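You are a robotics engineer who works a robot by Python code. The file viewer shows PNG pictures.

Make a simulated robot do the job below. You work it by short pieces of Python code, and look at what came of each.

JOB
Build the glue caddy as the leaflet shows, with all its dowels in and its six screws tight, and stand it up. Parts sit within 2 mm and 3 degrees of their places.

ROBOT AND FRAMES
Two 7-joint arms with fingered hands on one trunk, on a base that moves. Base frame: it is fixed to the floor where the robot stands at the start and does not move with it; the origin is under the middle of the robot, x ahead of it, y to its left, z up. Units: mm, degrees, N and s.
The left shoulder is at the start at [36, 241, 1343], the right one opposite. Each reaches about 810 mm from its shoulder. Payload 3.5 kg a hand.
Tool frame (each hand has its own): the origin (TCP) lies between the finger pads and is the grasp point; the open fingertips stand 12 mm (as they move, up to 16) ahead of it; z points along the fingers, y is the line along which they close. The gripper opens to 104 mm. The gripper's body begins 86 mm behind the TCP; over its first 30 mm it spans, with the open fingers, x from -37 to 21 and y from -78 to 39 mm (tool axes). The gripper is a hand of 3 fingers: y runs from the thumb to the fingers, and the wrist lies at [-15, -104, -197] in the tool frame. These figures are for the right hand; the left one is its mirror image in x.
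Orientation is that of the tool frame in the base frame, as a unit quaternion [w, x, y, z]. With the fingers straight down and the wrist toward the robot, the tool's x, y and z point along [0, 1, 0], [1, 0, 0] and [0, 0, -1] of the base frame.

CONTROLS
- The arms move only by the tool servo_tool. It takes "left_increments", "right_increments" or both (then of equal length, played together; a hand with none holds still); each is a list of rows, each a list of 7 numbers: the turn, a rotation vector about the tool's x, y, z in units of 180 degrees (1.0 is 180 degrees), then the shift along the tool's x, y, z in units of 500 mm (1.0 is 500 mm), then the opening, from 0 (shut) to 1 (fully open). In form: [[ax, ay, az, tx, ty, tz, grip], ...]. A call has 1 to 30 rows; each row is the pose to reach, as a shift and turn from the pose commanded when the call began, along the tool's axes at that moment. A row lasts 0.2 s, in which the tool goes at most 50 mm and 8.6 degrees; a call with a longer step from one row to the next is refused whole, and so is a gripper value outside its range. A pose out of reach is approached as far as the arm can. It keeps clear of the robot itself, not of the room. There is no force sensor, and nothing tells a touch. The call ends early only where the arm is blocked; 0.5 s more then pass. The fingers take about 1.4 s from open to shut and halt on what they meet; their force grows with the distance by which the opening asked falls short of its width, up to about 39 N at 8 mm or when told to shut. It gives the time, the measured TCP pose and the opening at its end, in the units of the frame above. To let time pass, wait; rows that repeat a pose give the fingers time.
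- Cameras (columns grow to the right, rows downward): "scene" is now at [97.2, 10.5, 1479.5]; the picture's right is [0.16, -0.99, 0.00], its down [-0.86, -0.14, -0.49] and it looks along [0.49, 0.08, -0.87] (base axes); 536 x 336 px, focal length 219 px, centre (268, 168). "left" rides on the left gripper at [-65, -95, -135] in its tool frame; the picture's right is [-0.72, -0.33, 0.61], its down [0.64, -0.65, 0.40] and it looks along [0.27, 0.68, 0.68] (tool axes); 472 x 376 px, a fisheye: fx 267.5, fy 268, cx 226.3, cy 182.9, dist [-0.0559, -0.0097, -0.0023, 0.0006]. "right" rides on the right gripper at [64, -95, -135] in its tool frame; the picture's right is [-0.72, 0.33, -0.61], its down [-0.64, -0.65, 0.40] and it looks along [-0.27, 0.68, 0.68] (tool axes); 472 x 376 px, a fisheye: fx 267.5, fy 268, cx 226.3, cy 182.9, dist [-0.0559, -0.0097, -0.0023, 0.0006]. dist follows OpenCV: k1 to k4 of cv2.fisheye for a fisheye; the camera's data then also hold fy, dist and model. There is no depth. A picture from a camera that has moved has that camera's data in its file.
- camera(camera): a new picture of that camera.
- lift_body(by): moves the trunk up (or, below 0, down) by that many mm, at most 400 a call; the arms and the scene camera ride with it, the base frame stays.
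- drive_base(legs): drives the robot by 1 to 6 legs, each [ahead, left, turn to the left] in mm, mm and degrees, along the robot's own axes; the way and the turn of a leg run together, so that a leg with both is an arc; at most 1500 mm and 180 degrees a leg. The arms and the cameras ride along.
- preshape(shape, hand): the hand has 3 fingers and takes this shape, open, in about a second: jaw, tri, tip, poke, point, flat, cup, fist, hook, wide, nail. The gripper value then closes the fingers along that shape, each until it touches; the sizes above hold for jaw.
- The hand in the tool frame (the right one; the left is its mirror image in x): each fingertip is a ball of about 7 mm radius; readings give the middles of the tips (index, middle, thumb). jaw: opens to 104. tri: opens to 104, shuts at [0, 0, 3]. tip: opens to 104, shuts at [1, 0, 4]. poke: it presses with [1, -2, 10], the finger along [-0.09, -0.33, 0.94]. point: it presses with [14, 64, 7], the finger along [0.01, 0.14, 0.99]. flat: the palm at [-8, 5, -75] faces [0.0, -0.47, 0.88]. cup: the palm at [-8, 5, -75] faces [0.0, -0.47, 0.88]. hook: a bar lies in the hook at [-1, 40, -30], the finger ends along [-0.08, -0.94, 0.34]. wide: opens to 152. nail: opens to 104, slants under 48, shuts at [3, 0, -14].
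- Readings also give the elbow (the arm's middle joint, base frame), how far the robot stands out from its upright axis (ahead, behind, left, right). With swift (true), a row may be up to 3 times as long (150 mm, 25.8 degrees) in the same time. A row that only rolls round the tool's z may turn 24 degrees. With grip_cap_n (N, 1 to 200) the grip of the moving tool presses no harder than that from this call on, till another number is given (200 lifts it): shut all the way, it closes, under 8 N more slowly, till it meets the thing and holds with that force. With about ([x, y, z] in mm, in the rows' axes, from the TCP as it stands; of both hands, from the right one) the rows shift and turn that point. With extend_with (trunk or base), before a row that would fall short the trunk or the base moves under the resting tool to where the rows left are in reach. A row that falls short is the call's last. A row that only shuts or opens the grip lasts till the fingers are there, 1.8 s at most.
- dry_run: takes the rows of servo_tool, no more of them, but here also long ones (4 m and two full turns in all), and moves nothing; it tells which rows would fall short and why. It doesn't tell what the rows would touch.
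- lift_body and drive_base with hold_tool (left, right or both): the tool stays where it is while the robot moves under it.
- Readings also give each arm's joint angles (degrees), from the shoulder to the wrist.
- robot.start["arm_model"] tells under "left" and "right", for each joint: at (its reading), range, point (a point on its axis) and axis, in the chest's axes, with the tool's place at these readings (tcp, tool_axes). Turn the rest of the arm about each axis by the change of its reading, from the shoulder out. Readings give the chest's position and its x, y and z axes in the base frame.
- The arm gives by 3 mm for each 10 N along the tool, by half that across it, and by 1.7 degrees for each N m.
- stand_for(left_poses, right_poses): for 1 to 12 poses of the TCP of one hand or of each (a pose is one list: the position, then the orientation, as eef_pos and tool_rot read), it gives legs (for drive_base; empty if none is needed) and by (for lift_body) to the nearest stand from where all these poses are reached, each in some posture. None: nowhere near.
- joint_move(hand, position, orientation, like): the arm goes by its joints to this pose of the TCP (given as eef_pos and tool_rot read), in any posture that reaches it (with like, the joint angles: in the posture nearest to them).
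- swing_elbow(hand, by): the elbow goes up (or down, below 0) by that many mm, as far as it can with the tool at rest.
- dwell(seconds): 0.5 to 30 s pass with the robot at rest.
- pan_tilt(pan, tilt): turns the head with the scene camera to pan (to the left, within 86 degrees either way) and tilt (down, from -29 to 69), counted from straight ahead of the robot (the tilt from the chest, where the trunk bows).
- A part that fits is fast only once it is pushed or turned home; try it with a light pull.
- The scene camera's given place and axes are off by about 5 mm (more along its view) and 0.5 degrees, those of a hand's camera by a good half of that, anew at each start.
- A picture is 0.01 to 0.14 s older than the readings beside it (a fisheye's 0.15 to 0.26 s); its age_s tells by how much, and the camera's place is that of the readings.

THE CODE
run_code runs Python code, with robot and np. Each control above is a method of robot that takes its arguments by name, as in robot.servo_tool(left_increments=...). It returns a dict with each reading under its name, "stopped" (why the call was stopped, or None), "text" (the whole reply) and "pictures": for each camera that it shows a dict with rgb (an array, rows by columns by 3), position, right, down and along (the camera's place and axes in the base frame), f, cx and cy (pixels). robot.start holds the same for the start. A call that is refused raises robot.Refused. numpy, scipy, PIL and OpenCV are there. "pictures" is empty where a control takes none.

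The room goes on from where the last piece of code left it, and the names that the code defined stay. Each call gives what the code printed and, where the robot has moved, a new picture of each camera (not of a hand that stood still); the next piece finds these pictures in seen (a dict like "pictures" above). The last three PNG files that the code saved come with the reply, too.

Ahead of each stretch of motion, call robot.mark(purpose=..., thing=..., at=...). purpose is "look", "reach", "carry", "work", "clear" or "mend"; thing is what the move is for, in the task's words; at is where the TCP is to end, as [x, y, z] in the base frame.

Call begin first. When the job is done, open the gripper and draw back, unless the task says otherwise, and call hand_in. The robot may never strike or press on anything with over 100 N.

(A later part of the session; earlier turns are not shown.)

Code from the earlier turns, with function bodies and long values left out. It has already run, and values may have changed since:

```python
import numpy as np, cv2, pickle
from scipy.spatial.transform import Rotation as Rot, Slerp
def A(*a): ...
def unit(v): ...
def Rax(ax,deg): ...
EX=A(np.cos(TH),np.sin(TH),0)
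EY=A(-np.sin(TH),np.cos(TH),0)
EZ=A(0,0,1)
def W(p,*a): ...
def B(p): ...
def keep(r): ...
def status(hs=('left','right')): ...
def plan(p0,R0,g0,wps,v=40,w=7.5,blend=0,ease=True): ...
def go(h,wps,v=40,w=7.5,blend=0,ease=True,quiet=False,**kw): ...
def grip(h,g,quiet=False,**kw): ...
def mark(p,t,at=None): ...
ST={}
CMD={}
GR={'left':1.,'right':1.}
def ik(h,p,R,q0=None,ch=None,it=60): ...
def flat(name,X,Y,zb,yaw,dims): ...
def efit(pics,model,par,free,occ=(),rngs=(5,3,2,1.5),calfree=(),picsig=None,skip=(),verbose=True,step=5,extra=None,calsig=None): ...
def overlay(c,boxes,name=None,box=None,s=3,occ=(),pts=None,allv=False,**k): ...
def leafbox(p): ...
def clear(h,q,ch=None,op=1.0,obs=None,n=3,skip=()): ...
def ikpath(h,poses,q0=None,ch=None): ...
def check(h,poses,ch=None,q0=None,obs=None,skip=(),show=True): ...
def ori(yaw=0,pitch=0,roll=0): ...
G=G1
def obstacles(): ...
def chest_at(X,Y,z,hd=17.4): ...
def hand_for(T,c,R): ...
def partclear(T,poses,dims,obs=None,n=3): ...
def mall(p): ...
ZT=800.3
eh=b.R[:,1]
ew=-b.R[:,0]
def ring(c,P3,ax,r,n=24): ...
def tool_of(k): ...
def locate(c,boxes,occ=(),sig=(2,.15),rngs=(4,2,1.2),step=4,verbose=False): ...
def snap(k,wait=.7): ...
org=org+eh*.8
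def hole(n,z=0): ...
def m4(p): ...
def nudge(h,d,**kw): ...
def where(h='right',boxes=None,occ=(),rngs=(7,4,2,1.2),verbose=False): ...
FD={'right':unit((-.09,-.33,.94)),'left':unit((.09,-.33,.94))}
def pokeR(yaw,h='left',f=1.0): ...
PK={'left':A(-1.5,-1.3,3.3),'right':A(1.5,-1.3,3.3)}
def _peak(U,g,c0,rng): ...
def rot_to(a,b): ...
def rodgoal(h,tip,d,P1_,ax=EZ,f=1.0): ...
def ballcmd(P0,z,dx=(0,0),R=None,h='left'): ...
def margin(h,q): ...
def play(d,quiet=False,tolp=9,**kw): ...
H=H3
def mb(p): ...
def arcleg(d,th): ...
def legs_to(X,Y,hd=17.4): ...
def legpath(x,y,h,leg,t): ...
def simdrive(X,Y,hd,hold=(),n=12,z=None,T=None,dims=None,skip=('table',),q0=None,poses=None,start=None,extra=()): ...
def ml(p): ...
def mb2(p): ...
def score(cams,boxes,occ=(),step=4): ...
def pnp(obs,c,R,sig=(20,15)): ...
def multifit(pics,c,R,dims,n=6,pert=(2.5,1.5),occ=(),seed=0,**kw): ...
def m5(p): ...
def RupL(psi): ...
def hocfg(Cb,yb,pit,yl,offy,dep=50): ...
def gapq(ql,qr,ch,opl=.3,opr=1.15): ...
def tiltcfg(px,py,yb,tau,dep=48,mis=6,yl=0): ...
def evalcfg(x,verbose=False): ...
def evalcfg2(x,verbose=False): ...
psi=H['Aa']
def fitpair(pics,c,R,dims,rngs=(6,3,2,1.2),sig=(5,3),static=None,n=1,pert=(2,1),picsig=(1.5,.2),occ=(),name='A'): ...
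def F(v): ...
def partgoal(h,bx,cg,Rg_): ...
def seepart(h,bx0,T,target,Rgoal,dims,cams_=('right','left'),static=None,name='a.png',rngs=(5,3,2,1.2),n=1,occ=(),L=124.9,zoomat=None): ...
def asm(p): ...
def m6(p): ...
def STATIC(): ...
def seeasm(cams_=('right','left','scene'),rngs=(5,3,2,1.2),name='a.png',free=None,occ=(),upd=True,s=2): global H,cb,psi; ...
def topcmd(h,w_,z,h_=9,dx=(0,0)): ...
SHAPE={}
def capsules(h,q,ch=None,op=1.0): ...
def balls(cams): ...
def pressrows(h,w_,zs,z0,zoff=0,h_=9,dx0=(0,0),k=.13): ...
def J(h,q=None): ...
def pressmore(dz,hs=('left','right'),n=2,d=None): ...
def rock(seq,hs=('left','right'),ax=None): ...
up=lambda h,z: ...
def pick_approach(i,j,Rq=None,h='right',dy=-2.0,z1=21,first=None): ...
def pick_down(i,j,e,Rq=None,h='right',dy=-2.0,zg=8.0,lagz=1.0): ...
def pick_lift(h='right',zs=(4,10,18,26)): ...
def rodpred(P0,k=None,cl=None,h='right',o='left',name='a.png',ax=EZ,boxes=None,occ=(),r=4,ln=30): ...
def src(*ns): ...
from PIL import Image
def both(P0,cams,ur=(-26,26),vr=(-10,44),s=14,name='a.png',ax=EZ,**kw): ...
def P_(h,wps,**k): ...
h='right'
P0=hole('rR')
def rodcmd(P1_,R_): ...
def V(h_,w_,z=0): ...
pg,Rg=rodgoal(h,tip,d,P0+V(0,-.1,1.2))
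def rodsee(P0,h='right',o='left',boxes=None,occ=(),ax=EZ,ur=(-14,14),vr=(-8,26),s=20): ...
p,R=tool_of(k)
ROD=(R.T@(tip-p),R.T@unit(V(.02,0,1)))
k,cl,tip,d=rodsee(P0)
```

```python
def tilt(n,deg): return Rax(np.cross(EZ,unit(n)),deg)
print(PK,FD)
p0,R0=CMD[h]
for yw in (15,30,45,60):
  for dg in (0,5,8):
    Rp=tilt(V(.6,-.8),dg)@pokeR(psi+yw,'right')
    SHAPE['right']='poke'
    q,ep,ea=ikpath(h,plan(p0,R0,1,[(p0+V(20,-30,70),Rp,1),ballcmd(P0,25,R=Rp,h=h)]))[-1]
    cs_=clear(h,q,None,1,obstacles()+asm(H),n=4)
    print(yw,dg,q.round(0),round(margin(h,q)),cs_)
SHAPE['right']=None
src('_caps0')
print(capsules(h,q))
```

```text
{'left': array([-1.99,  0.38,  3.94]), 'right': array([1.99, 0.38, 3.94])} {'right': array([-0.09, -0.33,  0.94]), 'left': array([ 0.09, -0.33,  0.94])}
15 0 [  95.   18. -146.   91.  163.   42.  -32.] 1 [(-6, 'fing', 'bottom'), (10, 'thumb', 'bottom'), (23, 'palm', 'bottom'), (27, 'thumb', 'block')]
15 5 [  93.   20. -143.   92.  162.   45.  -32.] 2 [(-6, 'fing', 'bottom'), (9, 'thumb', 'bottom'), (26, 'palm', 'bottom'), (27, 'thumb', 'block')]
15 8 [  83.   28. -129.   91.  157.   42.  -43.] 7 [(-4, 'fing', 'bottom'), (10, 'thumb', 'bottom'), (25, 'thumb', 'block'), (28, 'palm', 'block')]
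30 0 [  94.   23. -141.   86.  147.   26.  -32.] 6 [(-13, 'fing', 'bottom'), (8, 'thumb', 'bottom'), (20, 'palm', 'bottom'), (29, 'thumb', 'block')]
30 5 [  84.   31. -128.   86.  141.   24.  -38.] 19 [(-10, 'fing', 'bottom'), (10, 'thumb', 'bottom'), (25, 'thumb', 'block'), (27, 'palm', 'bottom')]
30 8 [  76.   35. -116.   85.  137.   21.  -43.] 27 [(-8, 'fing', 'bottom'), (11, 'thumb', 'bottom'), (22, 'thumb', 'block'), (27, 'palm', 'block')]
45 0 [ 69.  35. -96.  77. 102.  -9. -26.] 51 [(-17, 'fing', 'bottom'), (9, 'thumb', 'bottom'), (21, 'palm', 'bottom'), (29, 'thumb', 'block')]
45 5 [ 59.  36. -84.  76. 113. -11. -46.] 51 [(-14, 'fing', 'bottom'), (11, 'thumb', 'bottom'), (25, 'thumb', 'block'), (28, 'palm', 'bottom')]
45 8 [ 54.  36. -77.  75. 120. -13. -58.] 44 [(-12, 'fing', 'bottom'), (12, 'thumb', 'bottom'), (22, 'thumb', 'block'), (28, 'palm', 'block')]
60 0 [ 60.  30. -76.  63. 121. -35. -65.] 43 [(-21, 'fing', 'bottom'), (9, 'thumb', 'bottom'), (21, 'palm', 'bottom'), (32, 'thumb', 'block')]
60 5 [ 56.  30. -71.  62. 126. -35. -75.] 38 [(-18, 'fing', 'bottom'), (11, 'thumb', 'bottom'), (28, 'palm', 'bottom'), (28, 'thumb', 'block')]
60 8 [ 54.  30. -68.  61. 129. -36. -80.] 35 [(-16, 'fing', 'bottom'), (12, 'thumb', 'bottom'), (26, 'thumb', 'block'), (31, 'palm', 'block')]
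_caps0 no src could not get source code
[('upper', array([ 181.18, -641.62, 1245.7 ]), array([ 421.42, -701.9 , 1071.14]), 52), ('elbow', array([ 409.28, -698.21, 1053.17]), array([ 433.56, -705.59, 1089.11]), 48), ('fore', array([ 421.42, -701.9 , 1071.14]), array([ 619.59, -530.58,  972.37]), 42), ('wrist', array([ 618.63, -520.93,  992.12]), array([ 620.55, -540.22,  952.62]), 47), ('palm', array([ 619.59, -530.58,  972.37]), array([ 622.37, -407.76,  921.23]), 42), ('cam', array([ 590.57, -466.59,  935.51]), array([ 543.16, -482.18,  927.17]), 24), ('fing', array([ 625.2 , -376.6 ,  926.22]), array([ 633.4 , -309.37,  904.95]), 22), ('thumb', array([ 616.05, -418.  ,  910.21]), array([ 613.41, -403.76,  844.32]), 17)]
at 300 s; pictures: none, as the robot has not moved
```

```python
Rp=tilt(V(.7,-.7),5)@pokeR(psi+45,'right')
p0,R0=CMD[h]
mark('clear','dowel',p0-R0[:,2]*45)
grip(h,.15,quiet=True,grip_cap_n=5)
Rm=Rot.from_rotvec(Rot.from_matrix(Rp@R0.T).as_rotvec()*.45).as_matrix()@R0
go(h,[(p0-R0[:,2]*24,R0,.15),(P0+V(38,-42,62),Rm,.15)],blend=10,quiet=True)
keep(robot.preshape(shape='poke',hand='right')); GR[h]=1.
mark('reach','dowel',ballcmd(P0,34,R=Rp,h=h)[0])
wps=[ballcmd(P0+V(4,-4),60,R=Rp,h=h),ballcmd(P0,41,R=Rp,h=h)]
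ps=P_(h,wps,blend=10); check(h,ps,obs=obstacles()+asm(H))
k=snap('right'); Image.fromarray(k['rgb']).resize((944,752)).save('a.png')
```

```text
right ik err 0.2 0.0 q end [ 67.  38. -94.  80. 118.  -6. -44.] elbow [ 203. -830. 1121.] [(-15, 'fing', 'bottom'), (11, 'thumb', 'bottom'), (28, 'palm', 'bottom'), (30, 'thumb', 'block')]
at 305 s; pictures: scene, right, a.png
```

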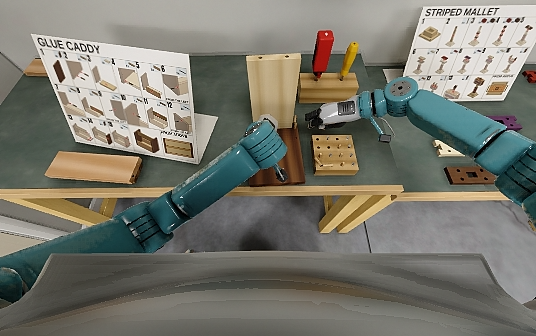

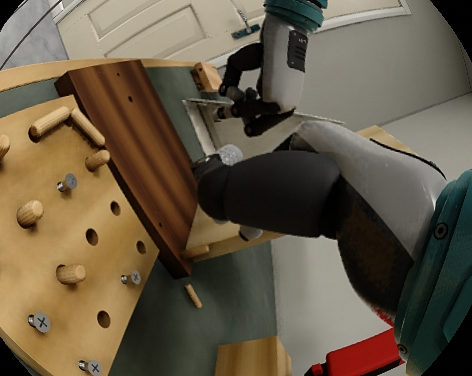

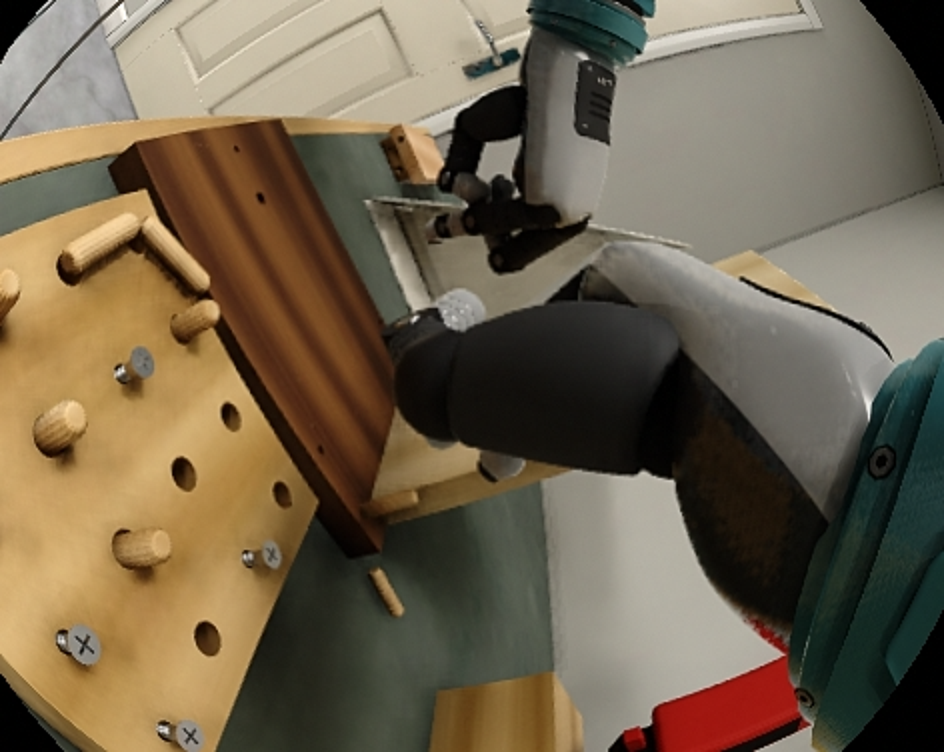

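```python
go(h,wps,blend=10,quiet=True)
def ballsee(P0,h,o,ur=(-16,16),vr=(-4,56),s=14,**kw):
    k,p,R=where(h,**kw); t=p+R@A(ST['r'][h+'_fingertips'][0]); tn=p+R@PK[h]
    k2=locate(snap(o),kw.get('boxes') or STATIC(),occ=kw.get('occ',()),sig=(2.5,.3),rngs=(7,4,2,1.2))
    print('ball',F(t-P0),'nominal',F(tn-P0),'vis-cmd',F(p-CMD[h][0]),'tip',ST['r'][h+'_fingertips'][0])
    both(P0,(k,k2),ur=ur,vr=vr,s=s,name='b.png',lines=[A([P0,P0+EZ*55])],pts=[tn]); return k,k2,tn
k,cl,tn=ballsee(P0,'right','left')
```

```text
ball [ 0.44  1.16 41.34] nominal [ 0.64  0.96 39.96] vis-cmd [ 0.64  0.96 -1.03] tip [2.1, 1.2, 2.8]
right u [-0.42 -0.91  0.  ] cam [138.03 -64.48 132.26]
left u [ 0.3  -0.95  0.  ] cam [221.22  70.02 138.56]
at 308 s; pictures: scene, right, b.png
```

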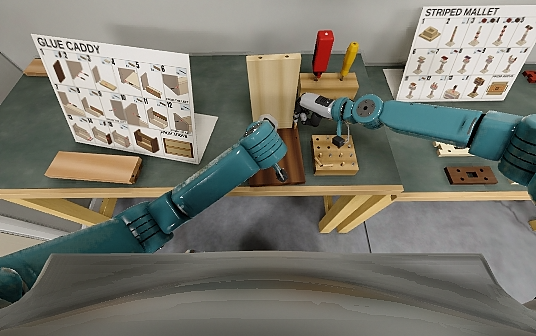

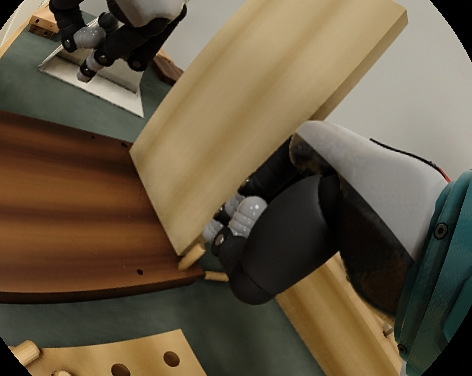

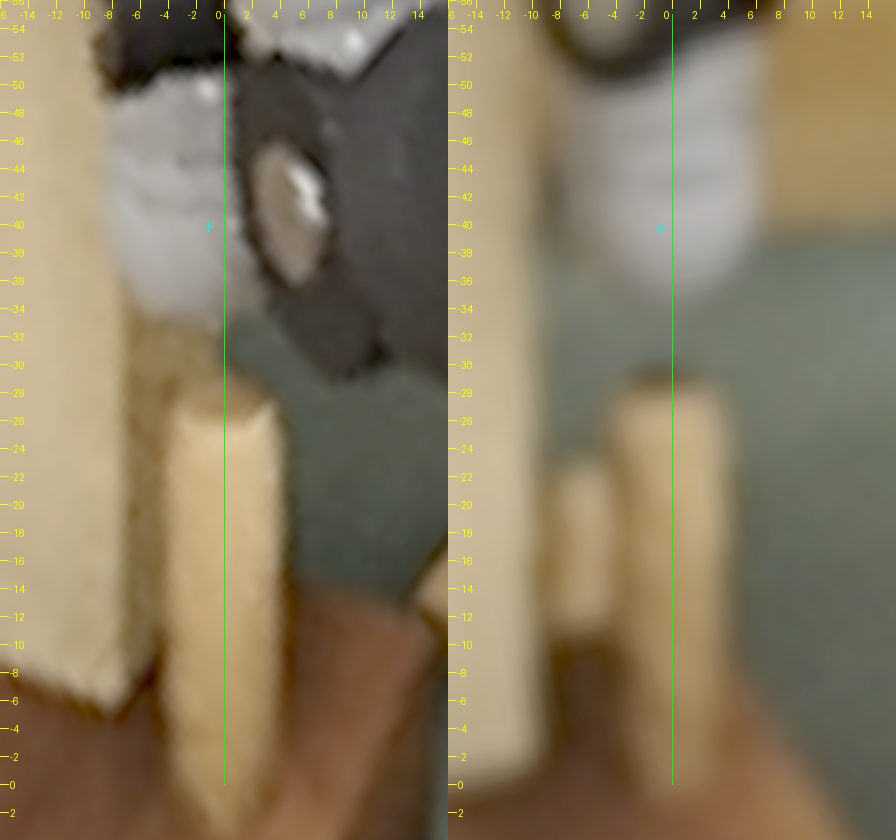

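```python
mark('work','dowel',ballcmd(P0,22,R=Rp,h=h)[0])
def pokerows(P0,zs,R_,h,dx,z0=31,k=.14):
    inw=-unit(R_[:,1]*A(1,1,0)); out=[]
    for z in zs:
        out.append((P0+dx+EZ*z-R_@PK[h]+inw*k*max(0,z0-z),R_,1.))
    return out
dx=V(-.4,-.7)
play({h:pokerows(P0,(37,33,29,24,19,14,10),Rp,h,dx)},quiet=True,tolp=40,grip_cap_n=200)
k,cl,tn=ballsee(P0,'right','left')
```

```text
ball [ 0.84 -1.76 20.78] nominal [ 0.57 -0.73 20.45] vis-cmd [-1.09  1.99 10.43] tip [1.5, -0.3, 3.2]
right u [-0.43 -0.9   0.  ] cam [139.1  -66.83 110.54]
left u [ 0.31 -0.95  0.  ] cam [220.46  70.72 139.89]
at 309 s; pictures: scene, right, b.png
```

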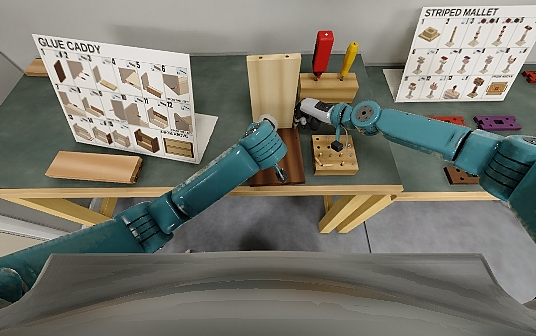

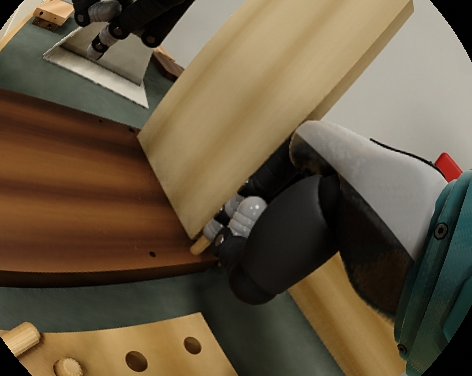

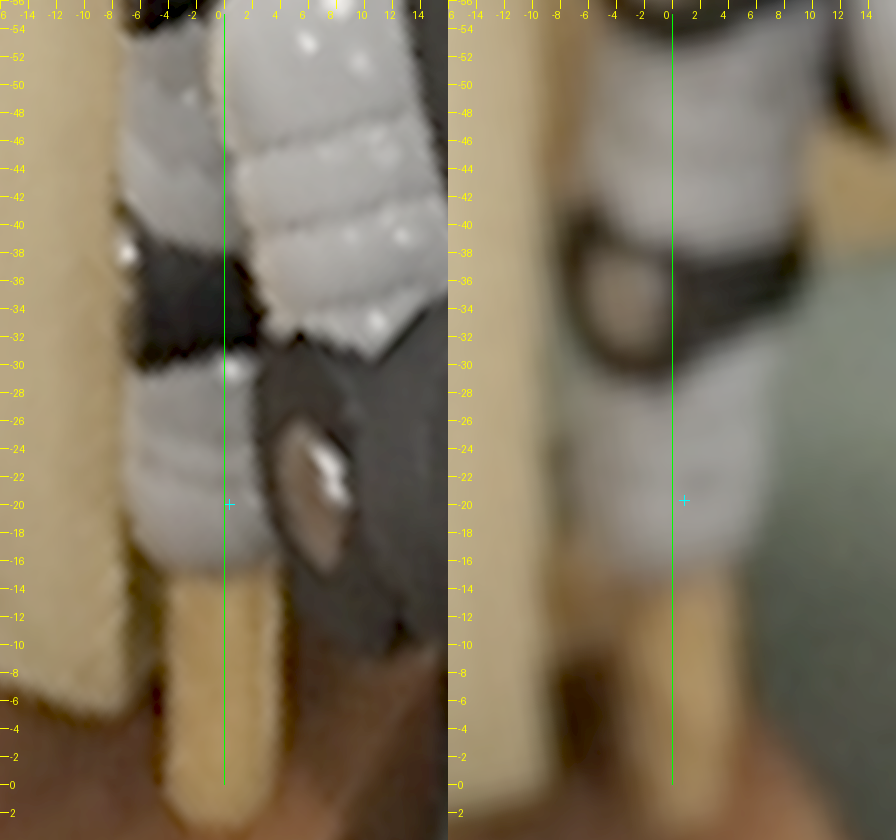

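```python
play({h:pokerows(P0,(5,1,-1),Rp,h,dx)},quiet=True,tolp=40)
k,cl,tn=ballsee(P0,'right','left')
```

```text
ball [-0.43 -1.8  20.06] nominal [-0.7  -0.77 19.73] vis-cmd [-3.44  2.99 20.69] tip [1.5, -0.3, 3.2]
right u [-0.44 -0.9   0.  ] cam [138.57 -67.45 108.24]
left u [ 0.31 -0.95  0.  ] cam [221.22  71.15 140.15]
at 310 s; pictures: scene, b.png
```

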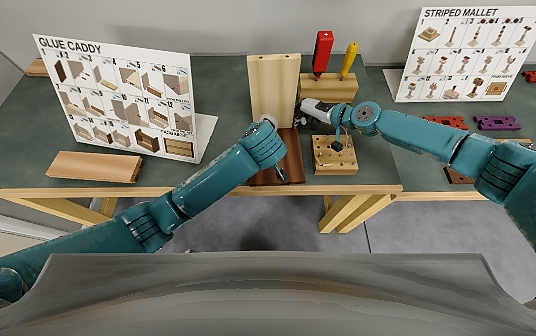

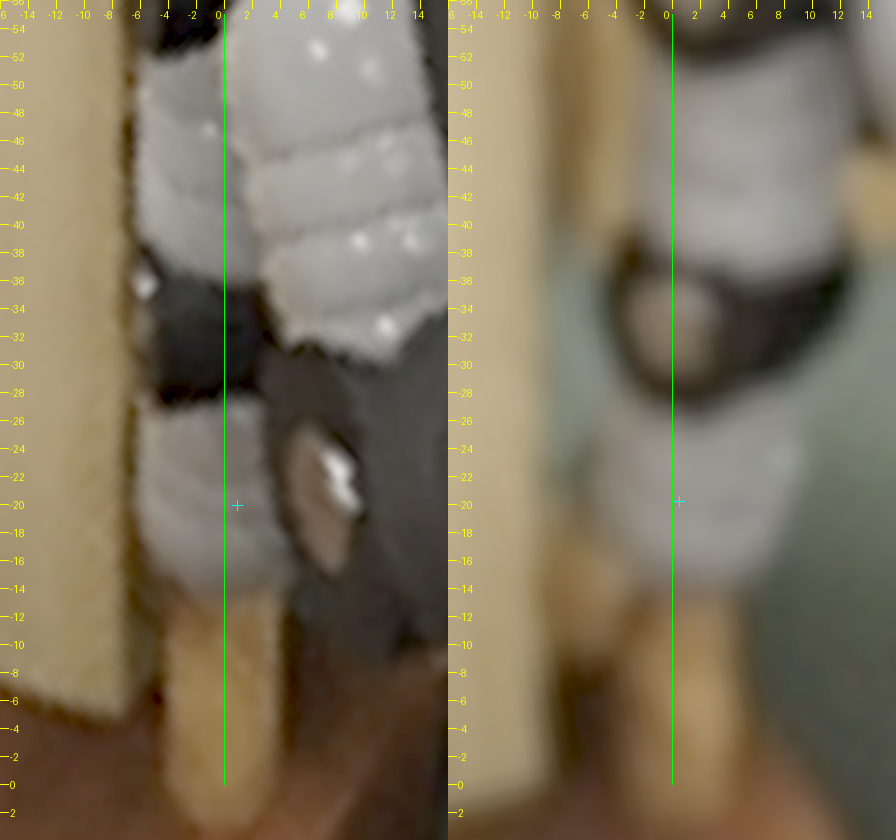

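```python
mark('clear','dowel',ballcmd(P0+V(14,-14),60,R=Rp,h=h)[0])
play({h:pokerows(P0,(3,9,16,23,31),Rp,h,dx)+[ballcmd(P0+V(4,-4),44,R=Rp,h=h),ballcmd(P0+V(12,-12),56,R=Rp,h=h),ballcmd(P0+V(14,-14),60,R=Rp,h=h)]},quiet=True,tolp=40)
cams=seeasm(free=dict(AX=3,AY=3,Aa=2)); P0=hole('rR'); print(H['AX'],H['AY'],H['Aa'])
both(P0,cams[:2],ur=(-14,14),vr=(-6,26),s=18,name='b.png',lines=[ring(None,P0+EZ*18,EZ,3)] if False else None)
```

```text
AX=401.22(0.28) AY=-445.35(0.11) Aa=2.90(0.08)
resid [(257, 335, 0.09), (258, 286, 0.19), (259, 212, 0.15)]
401.2218236782107 -445.35179732695 2.898639248264994
right u [-0.45 -0.89  0.  ] cam [153.91 -78.37 150.89]
left u [ 0.3  -0.95  0.  ] cam [224.46  70.99 138.97]
at 312 s; pictures: scene, right, a.png, b.png
```

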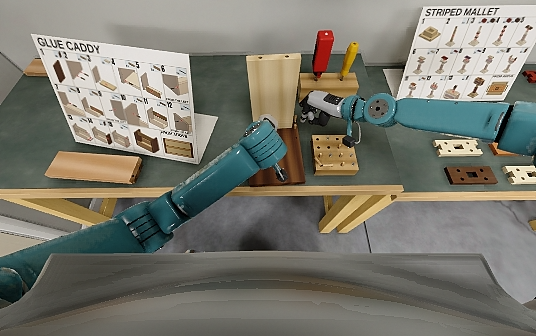

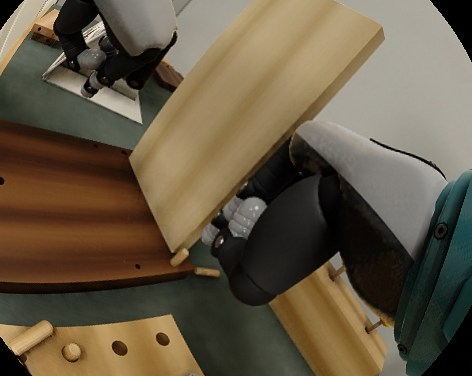

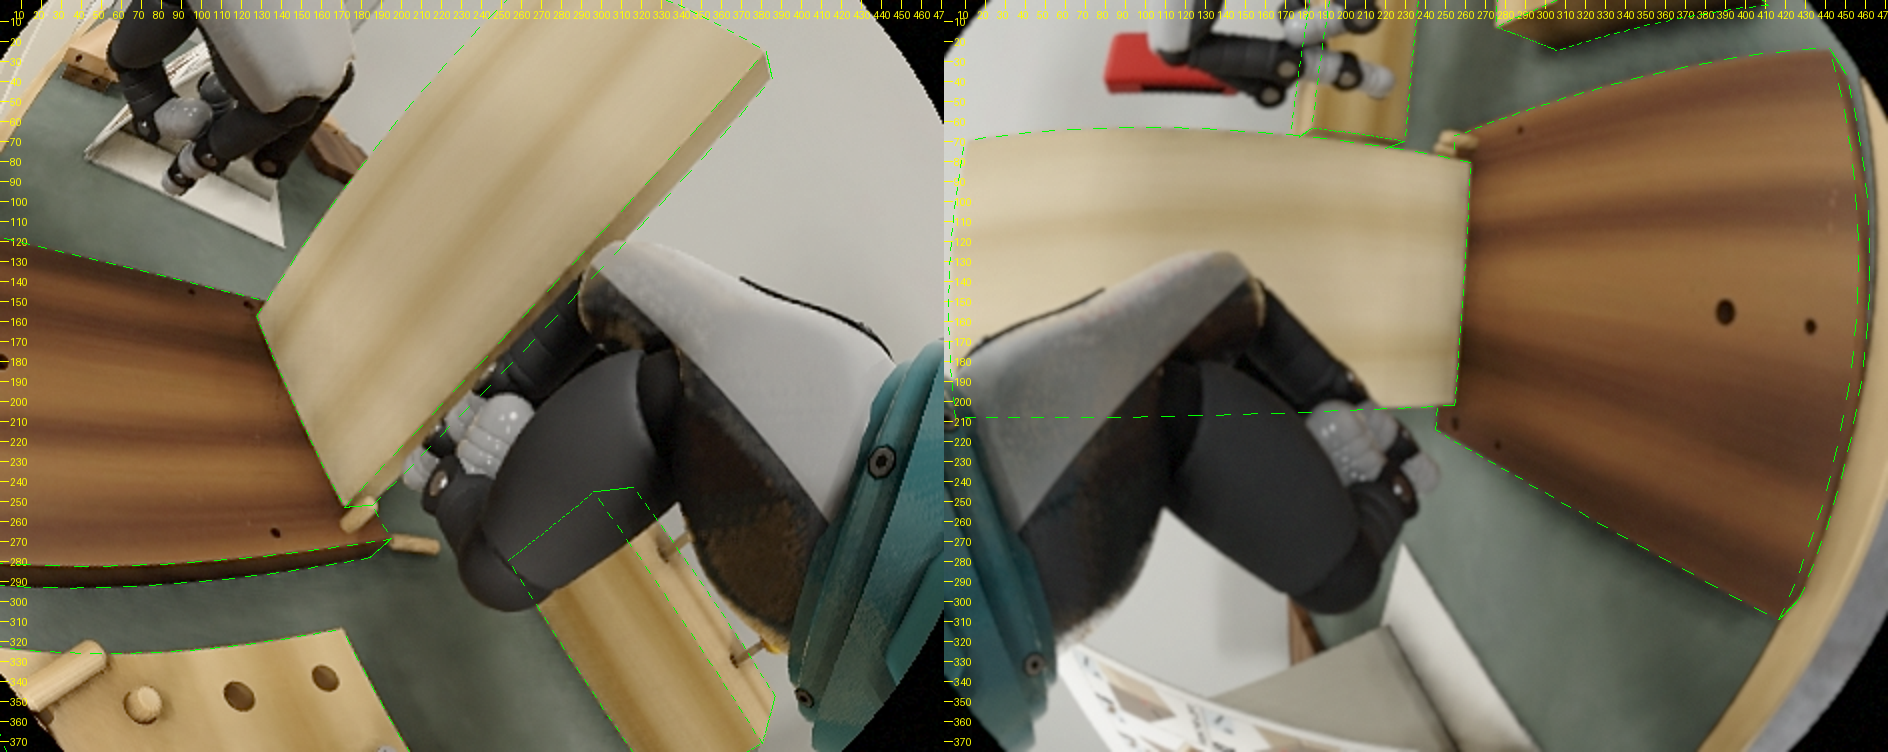

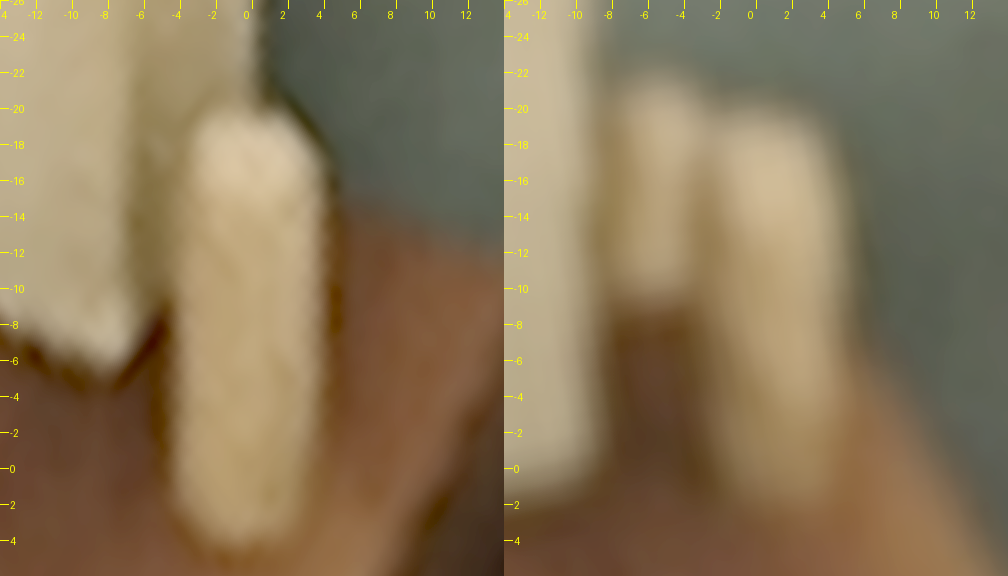

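```python
cs=snap('scene')
def mk(p): return [flat('r1',p['r1X'],p['r1Y'],ZT+18,p['r1a'],(79.7,249.7,17.7)),flat('hb',p['hX'],p['hY'],ZT,p['ha'],(59.7,249.7,17.7))]
H.update(r1X=350,r1Y=85,r1a=-6,hX=350,hY=85,ha=-6)
def mk2(p): return mk(p)+m6(p)+[leafbox(G)]
pp,_,cams=efit([cs],mk2,H,dict(r1X=10,r1Y=10,r1a=4,hX=10,hY=10,ha=4),rngs=(6,4,2,1.2),picsig=(1.2,.15),step=4)
overlay(cams[0],mk2(pp),'a.png',box=(20,130,180,200),s=9)
status()
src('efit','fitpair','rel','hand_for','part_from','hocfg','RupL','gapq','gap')
```

```text
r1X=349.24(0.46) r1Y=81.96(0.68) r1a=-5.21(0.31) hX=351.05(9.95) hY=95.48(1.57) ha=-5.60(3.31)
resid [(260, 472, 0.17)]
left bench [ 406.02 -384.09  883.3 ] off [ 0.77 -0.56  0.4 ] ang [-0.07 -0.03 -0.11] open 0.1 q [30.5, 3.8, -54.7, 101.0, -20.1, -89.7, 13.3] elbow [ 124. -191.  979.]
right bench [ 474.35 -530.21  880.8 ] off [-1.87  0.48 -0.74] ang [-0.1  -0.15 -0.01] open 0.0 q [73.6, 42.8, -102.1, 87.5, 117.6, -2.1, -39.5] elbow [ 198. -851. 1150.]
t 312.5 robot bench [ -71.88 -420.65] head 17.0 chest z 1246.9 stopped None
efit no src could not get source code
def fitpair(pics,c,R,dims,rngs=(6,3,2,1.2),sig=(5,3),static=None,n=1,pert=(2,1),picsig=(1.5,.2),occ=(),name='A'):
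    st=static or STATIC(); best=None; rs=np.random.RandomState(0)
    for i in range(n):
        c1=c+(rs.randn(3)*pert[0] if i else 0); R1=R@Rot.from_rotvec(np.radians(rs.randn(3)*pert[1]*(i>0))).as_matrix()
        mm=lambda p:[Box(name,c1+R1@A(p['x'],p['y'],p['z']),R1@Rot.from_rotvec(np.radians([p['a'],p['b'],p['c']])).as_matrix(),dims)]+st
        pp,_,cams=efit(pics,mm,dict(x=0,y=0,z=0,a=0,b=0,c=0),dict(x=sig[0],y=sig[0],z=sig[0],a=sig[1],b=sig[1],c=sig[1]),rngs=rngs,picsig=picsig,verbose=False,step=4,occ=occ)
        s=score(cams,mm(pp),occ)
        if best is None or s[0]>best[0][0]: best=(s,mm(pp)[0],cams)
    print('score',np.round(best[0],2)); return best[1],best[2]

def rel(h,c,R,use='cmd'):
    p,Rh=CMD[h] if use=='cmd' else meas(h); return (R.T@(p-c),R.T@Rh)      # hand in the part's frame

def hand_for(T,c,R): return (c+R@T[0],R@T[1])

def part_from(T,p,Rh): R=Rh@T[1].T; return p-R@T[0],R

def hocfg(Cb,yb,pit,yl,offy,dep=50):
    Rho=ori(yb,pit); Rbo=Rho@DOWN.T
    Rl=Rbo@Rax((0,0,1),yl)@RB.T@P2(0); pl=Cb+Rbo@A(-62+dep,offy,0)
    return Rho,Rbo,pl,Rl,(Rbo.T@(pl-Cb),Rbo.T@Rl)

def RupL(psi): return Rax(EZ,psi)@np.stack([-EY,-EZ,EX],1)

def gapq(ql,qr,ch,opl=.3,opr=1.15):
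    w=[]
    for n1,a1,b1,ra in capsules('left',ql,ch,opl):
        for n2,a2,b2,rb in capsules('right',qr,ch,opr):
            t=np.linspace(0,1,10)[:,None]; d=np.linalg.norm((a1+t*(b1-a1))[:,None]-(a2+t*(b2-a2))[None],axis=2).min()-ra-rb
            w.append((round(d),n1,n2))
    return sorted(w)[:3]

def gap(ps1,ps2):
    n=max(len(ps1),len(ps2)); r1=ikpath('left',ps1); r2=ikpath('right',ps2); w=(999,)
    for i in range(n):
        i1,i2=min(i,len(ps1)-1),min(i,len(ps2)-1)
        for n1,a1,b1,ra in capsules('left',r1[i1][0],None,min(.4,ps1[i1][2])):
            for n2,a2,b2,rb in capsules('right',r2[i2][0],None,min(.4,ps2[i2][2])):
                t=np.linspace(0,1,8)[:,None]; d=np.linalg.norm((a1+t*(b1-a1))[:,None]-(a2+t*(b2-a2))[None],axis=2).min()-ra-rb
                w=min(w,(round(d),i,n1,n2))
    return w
at 312 s; pictures: a.png
```

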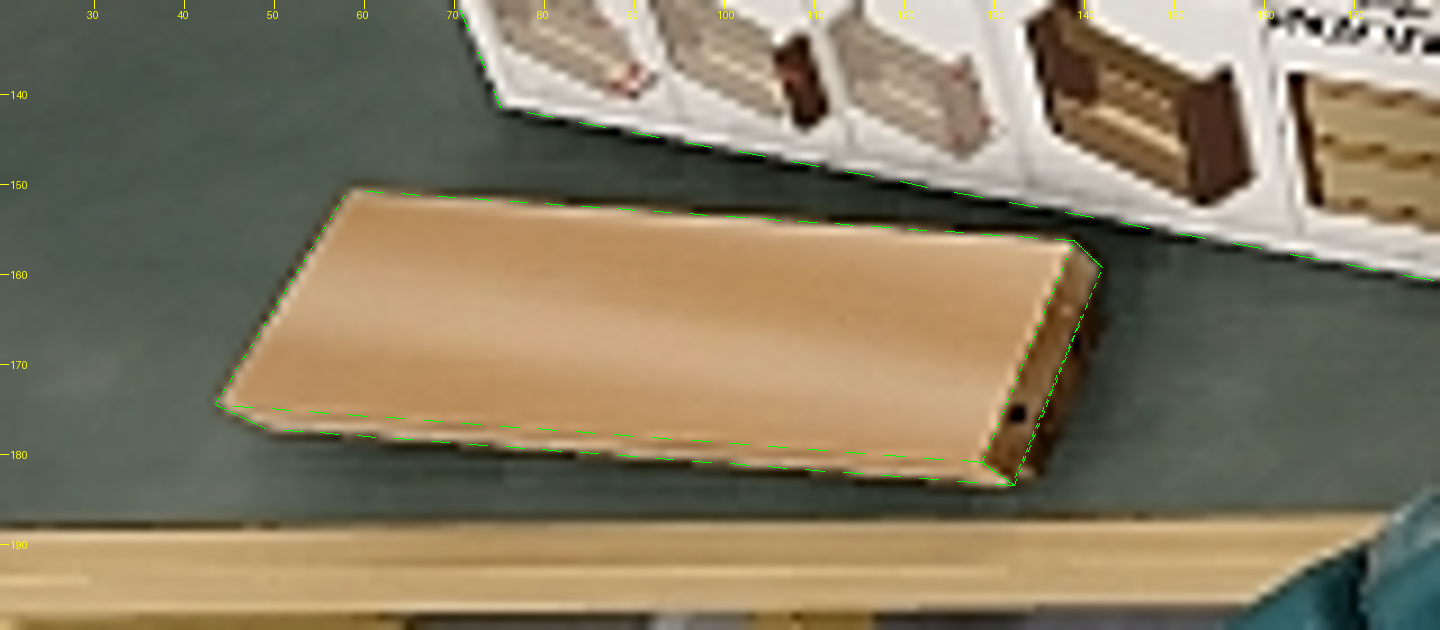

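```python
H.update(r1X=pp['r1X'],r1Y=pp['r1Y'],r1a=pp['r1a'],hX=350,hY=80,ha=-5.6)
RD=(79.7,249.7,17.7)
rb=mk(H)[0]; print(B(rb.R[:,0]),B(rb.R[:,1]),B(rb.R[:,2]))
Rg=ori(H['r1a']); pg=rb.c+EZ*0.5
TL=(rb.R.T@(pg-rb.c),rb.R.T@Rg)
# final pose of rail: part x (far = pilot side when lying) must point to the robot; part y down
def railR(yw):  # part axes: x=width (hole at -x), y=length (pointing down), z=normal
    x=Rax(EZ,yw)@EY; y=-EZ; return np.stack([x,y,np.cross(x,y)],1)
Rfin=railR(psi+90); cfin=org+eh*40+ew*-71+EZ*125
print('hole side',F(-Rfin[:,0]))
Rr=ori(psi+90); pr=org+eh*50+ew*-71+EZ*(250-46)
TR=(Rfin.T@(pr-cfin),Rfin.T@Rr)
for dz in (0,60,90):
    ch=chest_at(-72,-421,1247+dz,17.0)
    print('dz',dz)
    for nm,hh,p_,R_ in (('pick','left',pg,Rg),('place','right',pr,Rr)):
        q,ep,ea=ik(hh,p_,R_,ch=ch)[:3]; print(' ',nm,q.round(0),round(ep,1),round(margin(hh,q)))
    for yw in (-10,-25,-40):
      for X,Y in ((340,-440),(380,-400),(380,-470)):
        Rh=railR(yw); c=W(X,Y,985)
        pl,Rl=hand_for(TL,c,Rh); p2,R2=hand_for(TR,c,Rh)
        ql,el,_=ik('left',pl,Rl,ch=ch)[:3]; qr,er,_=ik('right',p2,R2,ch=ch)[:3]
        print('  ',yw,X,Y,'L',ql.round(0),round(el),round(margin('left',ql)),'R',qr.round(0),round(er),round(margin('right',qr)),gapq(ql,qr,ch,.8,.5)[0])
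```

```text
[ 1.   -0.09  0.  ] [0.09 1.   0.  ] [0. 0. 1.]
hole side [-1.  0. -0.]
dz 0
  pick [ -7.  72. -10.  92.  70. -30.   0.] 0.0 52
  place [ 97.  29. -96.  73. 123. -62. -59.] 0.1 41
   -10 340 -440 L [  3. -12. -59.  90. -98. -85. 171.] 0 1 R [ 117.   31. -146.  141.  163.   66.  -22.] 62 1 (20, 'cam', 'cam')
   -10 380 -400 L [  -2.  -14.  -45.   94. -102.  -70.  171.] 0 1 R [ 153.  -22. -141.  104.  107.  -36.  113.] 0 1 (73, 'fing', 'thumb')
   -10 380 -470 L [ 14. -16. -61.  80. -90. -89. 171.] 3 1 R [ 120.   35. -146.  132.  163.   50.  -19.] 49 1 (26, 'cam', 'cam')
   -25 340 -440 L [ -12.  -11.  -46.  103. -106.  -53.  171.] 0 1 R [  25.  -22.  -41.  121.  134.  114. -145.] 25 1 (-17, 'wrist', 'elbow')
   -25 380 -400 L [ -14.  -17.  -32.  105. -107.  -38.  171.] 0 1 R [ 148.  -22. -137.   97.  112.  -50.  120.] 0 1 (73, 'fing', 'thumb')
   -25 380 -470 L [  -4.  -16.  -45.   93. -103.  -55.  171.] 0 1 R [ 108.   45. -134.  138.  163.   70.  -30.] 64 1 (38, 'cam', 'cam')
   -40 340 -440 L [ -22.  -14.  -33.  112. -106.  -21.  170.] 0 2 R [  24.  -22.  -43.  118.  128.  114. -133.] 34 1 (5, 'cam', 'fore')
   -40 380 -400 L [-20. -21. -19. 113. -92.  -6. 155.] 0 2 R [  37.  -22.  -41.  103.  141.  114. -123.] 34 1 (32, 'cam', 'fore')
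   -40 380 -470 L [ -14.  -19.  -32.  103. -105.  -22.  168.] 0 4 R [  32.  -22.  -34.  112.  132.  114. -137.] 26 1 (2, 'cam', 'fore')
dz 60
  pick [  8.  65. -31.  78.  74. -24.  -8.] 0.0 66
  place [ 85.  25. -93.  64. 120. -62. -65.] 0.1 44
   -10 340 -440 L [ 12.  -3. -70.  83. -79. -97. 171.] 27 1 R [ 107.   27. -146.  132.  163.   63.  -20.] 54 1 (42, 'cam', 'cam')
   -10 380 -400 L [  8.  -1. -58.  85. -82. -86. 171.] 36 1 R [ 137.  -22. -143.  100.   92.  -39.  124.] 0 1 (95, 'thumb', 'thumb')
   -10 380 -470 L [ 11. -12. -59.  73. -85. -87. 171.] 38 1 R [ 110.   31. -146.  124.  163.   49.  -19.] 44 1 (53, 'cam', 'cam')
   -25 340 -440 L [ -6.  -2. -50.  93. -95. -63. 171.] 32 1 R [  24.  -22.  -38.  111.  138.  114. -140.] 5 1 (23, 'wrist', 'elbow')
   -25 380 -400 L [ -8.  -5. -38.  95. -95. -50. 171.] 31 1 R [ 133.  -22. -139.   93.  100.  -52.  127.] 0 1 (95, 'thumb', 'thumb')
   -25 380 -470 L [ -0.  -9. -48.  84. -94. -61. 171.] 31 1 R [ 106.   32. -146.  128.  163.   64.  -14.] 61 1 (50, 'cam', 'cam')
   -40 340 -440 L [-23. -22. -21.  98.  23.  17.  39.] 0 1 R [  23.  -22.  -39.  108.  132.  114. -127.] 16 1 (35, 'cam', 'fore')
   -40 380 -400 L [-18. -22. -13.  98.   9.  10.  56.] 0 1 R [  36.  -22.  -41.   91.  145.  114. -116.] 16 1 (62, 'thumb', 'thumb')
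   -40 380 -470 L [-13. -22. -24.  88.  43.  22.  22.] 0 1 R [  30.  -22.  -31.  102.  136.  114. -131.] 8 1 (36, 'cam', 'fore')
dz 90
  pick [ 15.  62. -41.  69.  80. -20. -15.] 0.0 67
  place [ 81.  23. -92.  58. 119. -62. -69.] 0.1 45
   -10 340 -440 L [  6.  -3. -64.  78. -83. -91. 171.] 53 1 R [ 103.   25. -146.  128.  163.   62.  -19.] 51 1 (62, 'cam', 'cam')
   -10 380 -400 L [  5.  -1. -55.  81. -82. -82. 171.] 54 1 R [ 121.   -2. -146.   82.  163.  -22.   28.] 38 1 (138, 'fing', 'thumb')
   -10 380 -470 L [  9. -11. -57.  69. -84. -84. 171.] 51 1 R [ 106.   29. -146.  120.  163.   49.  -18.] 42 1 (61, 'cam', 'cam')
   -25 340 -440 L [ -7.  -2. -49.  89. -92. -62. 171.] 34 1 R [  24.  -19.  -39.  107.  143.  114. -134.] 0 1 (42, 'wrist', 'elbow')
   -25 380 -400 L [ -8.  -4. -37.  91. -93. -49. 171.] 40 1 R [  39.  -16.  -46.   91.  159.  114. -118.] 0 1 (82, 'cam', 'fore')
   -25 380 -470 L [ -1. -10. -47.  80. -92. -59. 171.] 28 1 R [  33.  -11.  -38.  104.  155.  114. -130.] 0 1 (48, 'wrist', 'elbow')
   -40 340 -440 L [-21. -22. -18.  90.  16.  22.  48.] 0 1 R [  23.  -22.  -39.  102.  134.  114. -124.] 7 1 (51, 'cam', 'fore')
   -40 380 -400 L [-15. -22. -10.  90.   0.  15.  66.] 0 1 R [  37.  -22.  -41.   85.  148.  114. -112.] 7 1 (69, 'fing', 'thumb')
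   -40 380 -470 L [-10. -22. -21.  80.  33.  25.  34.] 0 1 R [  30.  -22.  -31.   97.  137.  113. -127.] 0 1 (55, 'cam', 'fore')
at 312 s; pictures: none, as the robot has not moved
```

```python
def flatrail(yw,pit=0):  # like the lying rail, turned by yw about z (0 = as the bench axes)
    return Rax(EZ,yw)@np.stack([EX,EY,EZ],1)@Rax((1,0,0),pit)
pg=rb.c+rb.R[:,1]*35+EZ*.5; TL=(rb.R.T@(pg-rb.c),rb.R.T@Rg)
def TRof(p,s=-42,dep=0):
    # right hand: z into the top face, y toward part -x (hole side), leaning toward part -y
    Rt=np.stack([A(0,-1,0),A(-1,0,0),A(0,0,-1)],1); Rt=Rt@Rax((0,1,0),-p)
    return (A(0,s,.5+dep),Rt)
TR=TRof(20); print(np.linalg.det(TR[1]),TR[1][:,2])
Rfin=railR(psi+90); print(F(Rfin[:,2]), F(hand_for(TR,cfin,Rfin)[1][:,2]),F(hand_for(TR,cfin,Rfin)[0]-org))
for dz in (0,90):
    ch=chest_at(-72,-421,1247+dz,17.0)
    q,ep,ea=ik('left',pg,Rg,ch=ch)[:3]; print('dz',dz,'pick',q.round(0),round(margin('left',q)))
    for p_ in (0,15,30):
        q,ep,ea=ik('right',*hand_for(TRof(p_),cfin,Rfin),ch=ch)[:3]; print('  place',p_,q.round(0),round(ep),round(margin('right',q)))
    for yw in (-60,-75,-90,-105):
      for X,Y,Z in ((300,-440,900),(340,-400,900),(330,-470,950)):
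        Rh=flatrail(yw); c=W(X,Y,Z)
        pl,Rl=hand_for(TL,c,Rh); p2,R2=hand_for(TR,c,Rh)
        ql,el,_=ik('left',pl,Rl,ch=ch)[:3]; qr,er,_=ik('right',p2,R2,ch=ch)[:3]
        print('  ',yw,X,Y,Z,'L',ql.round(0),round(el),round(margin('left',ql)),'R',qr.round(0),round(er),round(margin('right',qr)),gapq(ql,qr,ch,.8,1)[0])
```

```text
0.9999999999999998 [ 0.    0.34 -0.94]
[-0. -1.  0.] [ 0.    0.94 -0.34] [ 40.  -71.5 167. ]
dz 0 pick [ -3.  73. -14.  84.  83. -29. -13.] 60
  place 0 [ 39.  39. -53.  80. 163. -28. -26.] 0 1
  place 15 [ 53.  47. -70.  89. 154. -15. -15.] 0 10
  place 30 [  82.   49. -104.   96.  149.   -2.   -1.] 0 15
   -60 300 -440 900 L [ 28.  12. -40. 113.  33. -84.  -8.] 0 31 R [  85.   40. -110.  121.   81.  -31.  -49.] 0 23 (33, 'palm', 'palm')
   -60 340 -400 900 L [ 32.  16. -36. 108.  41. -82. -14.] 0 33 R [  85.   31. -108.  109.   89.  -32.  -55.] 0 35 (33, 'palm', 'palm')
   -60 330 -470 950 L [ 36.   2. -37. 107.  32. -92.  -9.] 0 23 R [  86.   47. -100.  120.   96.  -41.  -62.] 0 24 (33, 'palm', 'palm')
   -75 300 -440 900 L [ 34.  13. -42. 106.  45. -83. -22.] 0 32 R [ 113.   18. -146.  126.  163.   18. -103.] 1 1 (32, 'palm', 'palm')
   -75 340 -400 900 L [ 38.  17. -39. 100.  53. -81. -28.] 0 34 R [ 115.    7. -146.  116.  155.   14.  -84.] 0 1 (33, 'palm', 'palm')
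   -75 330 -470 950 L [ 42.   4. -38. 100.  44. -90. -21.] 0 25 R [ 122.   26. -146.  126.  163.    5. -102.] 3 1 (30, 'palm', 'palm')
   -90 300 -440 900 L [ 40.  12. -45.  99.  57. -83. -35.] 0 32 R [ 110.   17. -146.  129.  163.   33.  -93.] 4 1 (33, 'palm', 'palm')
   -90 340 -400 900 L [ 44.  16. -42.  92.  63. -83. -43.] 0 32 R [ 115.    4. -146.  118.  163.   25.  -79.] 3 1 (30, 'palm', 'palm')
   -90 330 -470 950 L [ 47.   3. -41.  92.  56. -90. -35.] 0 25 R [ 120.   25. -146.  130.  163.   19.  -92.] 7 1 (28, 'palm', 'palm')
   -105 300 -440 900 L [ 46.  10. -48.  90.  66. -86. -49.] 0 29 R [ 105.   15. -146.  132.  163.   49.  -86.] 10 1 (38, 'palm', 'palm')
   -105 340 -400 900 L [ 50.  13. -46.  83.  72. -86. -57.] 0 29 R [ 112.    5. -146.  119.  163.   35.  -71.] 8 1 (27, 'palm', 'palm')
   -105 330 -470 950 L [ 53.   2. -44.  82.  65. -91. -49.] 0 24 R [ 116.   24. -146.  133.  163.   36.  -85.] 9 1 (34, 'palm', 'palm')
dz 90 pick [ 17.  60. -39.  60.  97. -24. -35.] 58
  place 0 [ 37.  23. -51.  46. 163. -47. -37.] 0 1
  place 15 [ 41.  33. -60.  64. 155. -29. -30.] 0 9
  place 30 [ 55.  40. -82.  76. 146. -13. -15.] 0 18
   -60 300 -440 900 L [ 26.  15. -48.  96.  35. -64. -12.] 0 38 R [  63.   36. -102.  104.   83.  -32.  -68.] 0 40 (33, 'palm', 'palm')
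   -60 340 -400 900 L [ 30.  18. -45.  90.  43. -62. -19.] 0 41 R [ 64.  27. -99.  92.  90. -35. -73.] 0 48 (33, 'palm', 'palm')
   -60 330 -470 950 L [ 32.   7. -44.  93.  34. -73. -12.] 0 30 R [ 66.  42. -94. 106.  93. -41. -75.] 0 38 (33, 'palm', 'palm')
   -75 300 -440 900 L [ 32.  15. -51.  89.  49. -64. -29.] 0 38 R [  94.   16. -146.  110.  154.   16. -102.] 0 1 (33, 'palm', 'palm')
   -75 340 -400 900 L [ 36.  18. -49.  82.  57. -63. -37.] 0 41 R [  75.   24. -116.   99.   58.  -20.  -20.] 0 31 (33, 'palm', 'palm')
   -75 330 -470 950 L [ 38.   7. -46.  85.  48. -72. -28.] 0 30 R [  84.   38. -119.  113.   65.  -20.  -27.] 0 28 (33, 'palm', 'palm')
   -90 300 -440 900 L [ 39.  13. -54.  80.  61. -66. -46.] 0 36 R [  92.   13. -146.  113.  163.   32.  -98.] 1 1 (34, 'palm', 'palm')
   -90 340 -400 900 L [ 42.  15. -52.  72.  68. -67. -55.] 0 38 R [  94.    4. -146.  102.  163.   25.  -89.] 1 1 (33, 'palm', 'palm')
   -90 330 -470 950 L [ 44.   6. -49.  76.  60. -73. -45.] 0 29 R [ 101.   21. -146.  117.  163.   23.  -98.] 2 1 (33, 'palm', 'palm')
   -105 300 -440 900 L [ 44.   9. -57.  71.  71. -71. -63.] 0 32 R [  88.   12. -146.  114.  163.   45.  -89.] 7 1 (36, 'palm', 'palm')
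   -105 340 -400 900 L [ 48.  10. -55.  62.  76. -73. -72.] 0 33 R [  91.    4. -146.  103.  163.   36.  -79.] 7 1 (33, 'palm', 'palm')
   -105 330 -470 950 L [ 50.   2. -53.  65.  69. -77. -62.] 0 25 R [  98.   19. -146.  120.  163.   38.  -89.] 6 1 (35, 'palm', 'palm')
at 312 s; pictures: none, as the robot has not moved
```

```python
TR=TRof(25,dep=1.2)
ch=chest_at(-72,-421,1247+90,17.0)
Rh=flatrail(-56); ch_=W(335,-415,905)
up90=EZ*90
pl0,Rl0=CMD['left']; pr0,Rr0=CMD['right']
obsA=obstacles()+asm(H)+[m4(H)[0]]
SHAPE['left']='jaw'; SHAPE['right']='jaw'
L1=[(W(305,-200,935),ori(-12),1),(pg+EZ*75-EX*12,Rg,1),(pg+EZ*38,Rg,1)]
L2=[(pg,Rg,1)]
L3=[(pg+EZ*55-EX*10,Rg,0),(hand_for(TL,W(290,-200,905),flatrail(-25))+(0,)),(hand_for(TL,ch_,Rh)+(0,))]
ps=plan(pl0+up90,Rl0,1,L1,blend=40); r1=ikpath('left',ps,ch=ch); check('left',ps,ch=ch,obs=obsA)
ps2=plan(*L1[-1],L2); r2=ikpath('left',ps2,q0=r1[-1][0],ch=ch); check('left',ps2,ch=ch,q0=r1[-1][0],obs=obsA,skip=('table',))
ps3=plan(*L2[-1],L3,blend=40); r3=ikpath('left',ps3,q0=r2[-1][0],ch=ch); check('left',[(a,b,.8) for a,b,_ in ps3],ch=ch,q0=r2[-1][0],obs=obsA,skip=('table',)); print(partclear(TL,ps3[2:],RD,obsA), [round(margin('left',r[0])) for r in r1+r2+r3])
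pR,RR=hand_for(TR,ch_,Rh)
R1=[(pr0+up90+V(60,-40,10),Rr0,1),(pR-RR[:,2]*95-EY*25,RR,1)]
SHAPE['right']='poke'
ps=plan(pr0+up90,Rr0,1,R1,blend=30); s1=ikpath('right',ps,ch=ch); check('right',ps,ch=ch,obs=obsA)
SHAPE['right']='jaw'
ps2=plan(*R1[-1],[(pR-RR[:,2]*40,RR,1),(pR,RR,1)]); s2=ikpath('right',ps2,q0=s1[-1][0],ch=ch)
print(gapq(r3[-1][0],s1[-1][0],ch,.8,1),gapq(r3[-1][0],s2[-1][0],ch,.8,1))
def mixR(Ra,Rb_,t): return Rot.from_rotvec(Rot.from_matrix(Rb_@Ra.T).as_rotvec()*t).as_matrix()@Ra
R3=[hand_for(TR,W(350,-480,985),mixR(Rh,Rfin,.5))+(0,),hand_for(TR,cfin+V(15,-14,45),Rfin)+(0,),hand_for(TR,cfin+V(0,-3,26),Rfin)+(0,)]
ps3=plan(pR,RR,0,R3,blend=30); s3=ikpath('right',ps3,q0=s2[-1][0],ch=ch); check('right',[(a,b,.8) for a,b,_ in ps3],ch=ch,q0=s2[-1][0],obs=obsA); print(partclear(TR,ps3,RD,obsA))
for r in (s1+s2+s3)[::2]: print(r[0].round(0),round(r[1],1),round(margin('right',r[0])))
SHAPE['left']=SHAPE['right']=None
```

```text
left ik err 0.1 0.0 q end [  5.  55.  -9.  69.  75. -38. -27.] elbow [  -1.   63. 1160.] [(21, 'fing', 'bottom'), (46, 'fing', 'leaf'), (74, 'thumb', 'table'), (79, 'fing', 'table')]
left ik err 0.1 0.0 q end [  9.  50. -11.  60.  77. -36. -36.] elbow [  14.   45. 1141.] [(26, 'fing', 'leaf'), (106, 'palm', 'leaf'), (126, 'thumb', 'leaf'), (139, 'fing', 'leafback')]
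left ik err 0.1 0.0 q end [ 29.  17. -46.  93.  38. -63. -12.] elbow [ 112. -112. 1081.] [(44, 'fing', 'leaf'), (70, 'fing', 'bottom'), (87, 'palm', 'bottom'), (96, 'thumb', 'side')]
[(6, 'leaf'), (24, 'bottom'), (76, 'table')] [27, 28, 29, 24, 21, 19, 20, 23, 27, 31, 37, 43, 50, 58, 65, 69, 67, 58, 63, 66, 60, 53, 47, 41, 36, 32, 29, 28, 29, 32, 35, 40, 44, 41, 40]
right ik err 0.1 0.0 q end [ 72.  47. -98. 118.  90. -37. -72.] elbow [ 170. -863. 1252.] [(16, 'fing', 'bottom'), (48, 'thumb', 'bottom'), (65, 'palm', 'bottom'), (125, 'thumb', 'block')]
[(53, 'cam', 'fing'), (86, 'palm', 'fing'), (101, 'wrist', 'fing')] [(40, 'palm', 'palm'), (48, 'palm', 'fing'), (51, 'fing', 'thumb')]
right ik err 0.0 0.0 q end [ 55.  42. -81.  77. 158. -15. -24.] elbow [ 156. -842. 1192.] [(12, 'fing', 'bottom'), (58, 'thumb', 'bottom'), (68, 'palm', 'bottom'), (82, 'fing', 'red')]
[(1, 'bottom'), (14, 'block'), (26, 'side')]
[ 65.  44. -92.  85. 117.  -9. -44.] 0.0 47
[ 64.  54. -94.  97. 115.  -7. -45.] 0.0 47
[ 61.  54. -89. 100. 113. -15. -56.] 0.0 44
[ 62.  54. -89. 104. 110. -20. -63.] 0.0 40
[ 65.  53. -91. 108. 105. -25. -68.] 0.0 36
[ 68.  51. -94. 112.  99. -30. -70.] 0.0 32
[ 71.  48. -97. 116.  92. -35. -71.] 0.0 28
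[ 72.  47. -98. 118.  90. -37. -72.] 0.1 26
[ 69.  39. -99. 109.  88. -35. -73.] 0.0 35
[ 64.  33. -99.  98.  91. -33. -80.] 0.0 46
[ 63.  33. -98.  96.  95. -33. -82.] 0.0 48
[ 62.  36. -93.  96. 105. -33. -80.] 0.0 48
[ 60.  40. -89.  97. 113. -33. -75.] 0.0 47
[ 58.  43. -86.  98. 120. -32. -70.] 0.0 44
[ 57.  47. -84. 100. 127. -29. -63.] 0.0 37
[ 55.  49. -81. 100. 133. -26. -57.] 0.0 31
[ 53.  49. -78.  95. 140. -25. -52.] 0.0 24
[ 52.  48. -77.  91. 146. -23. -45.] 0.0 18
[ 53.  48. -78.  88. 151. -20. -37.] 0.0 13
[ 55.  47. -80.  85. 156. -16. -27.] 0.0 8
[ 56.  43. -81.  80. 158. -14. -23.] 0.0 6
at 312 s; pictures: none, as the robot has not moved
```

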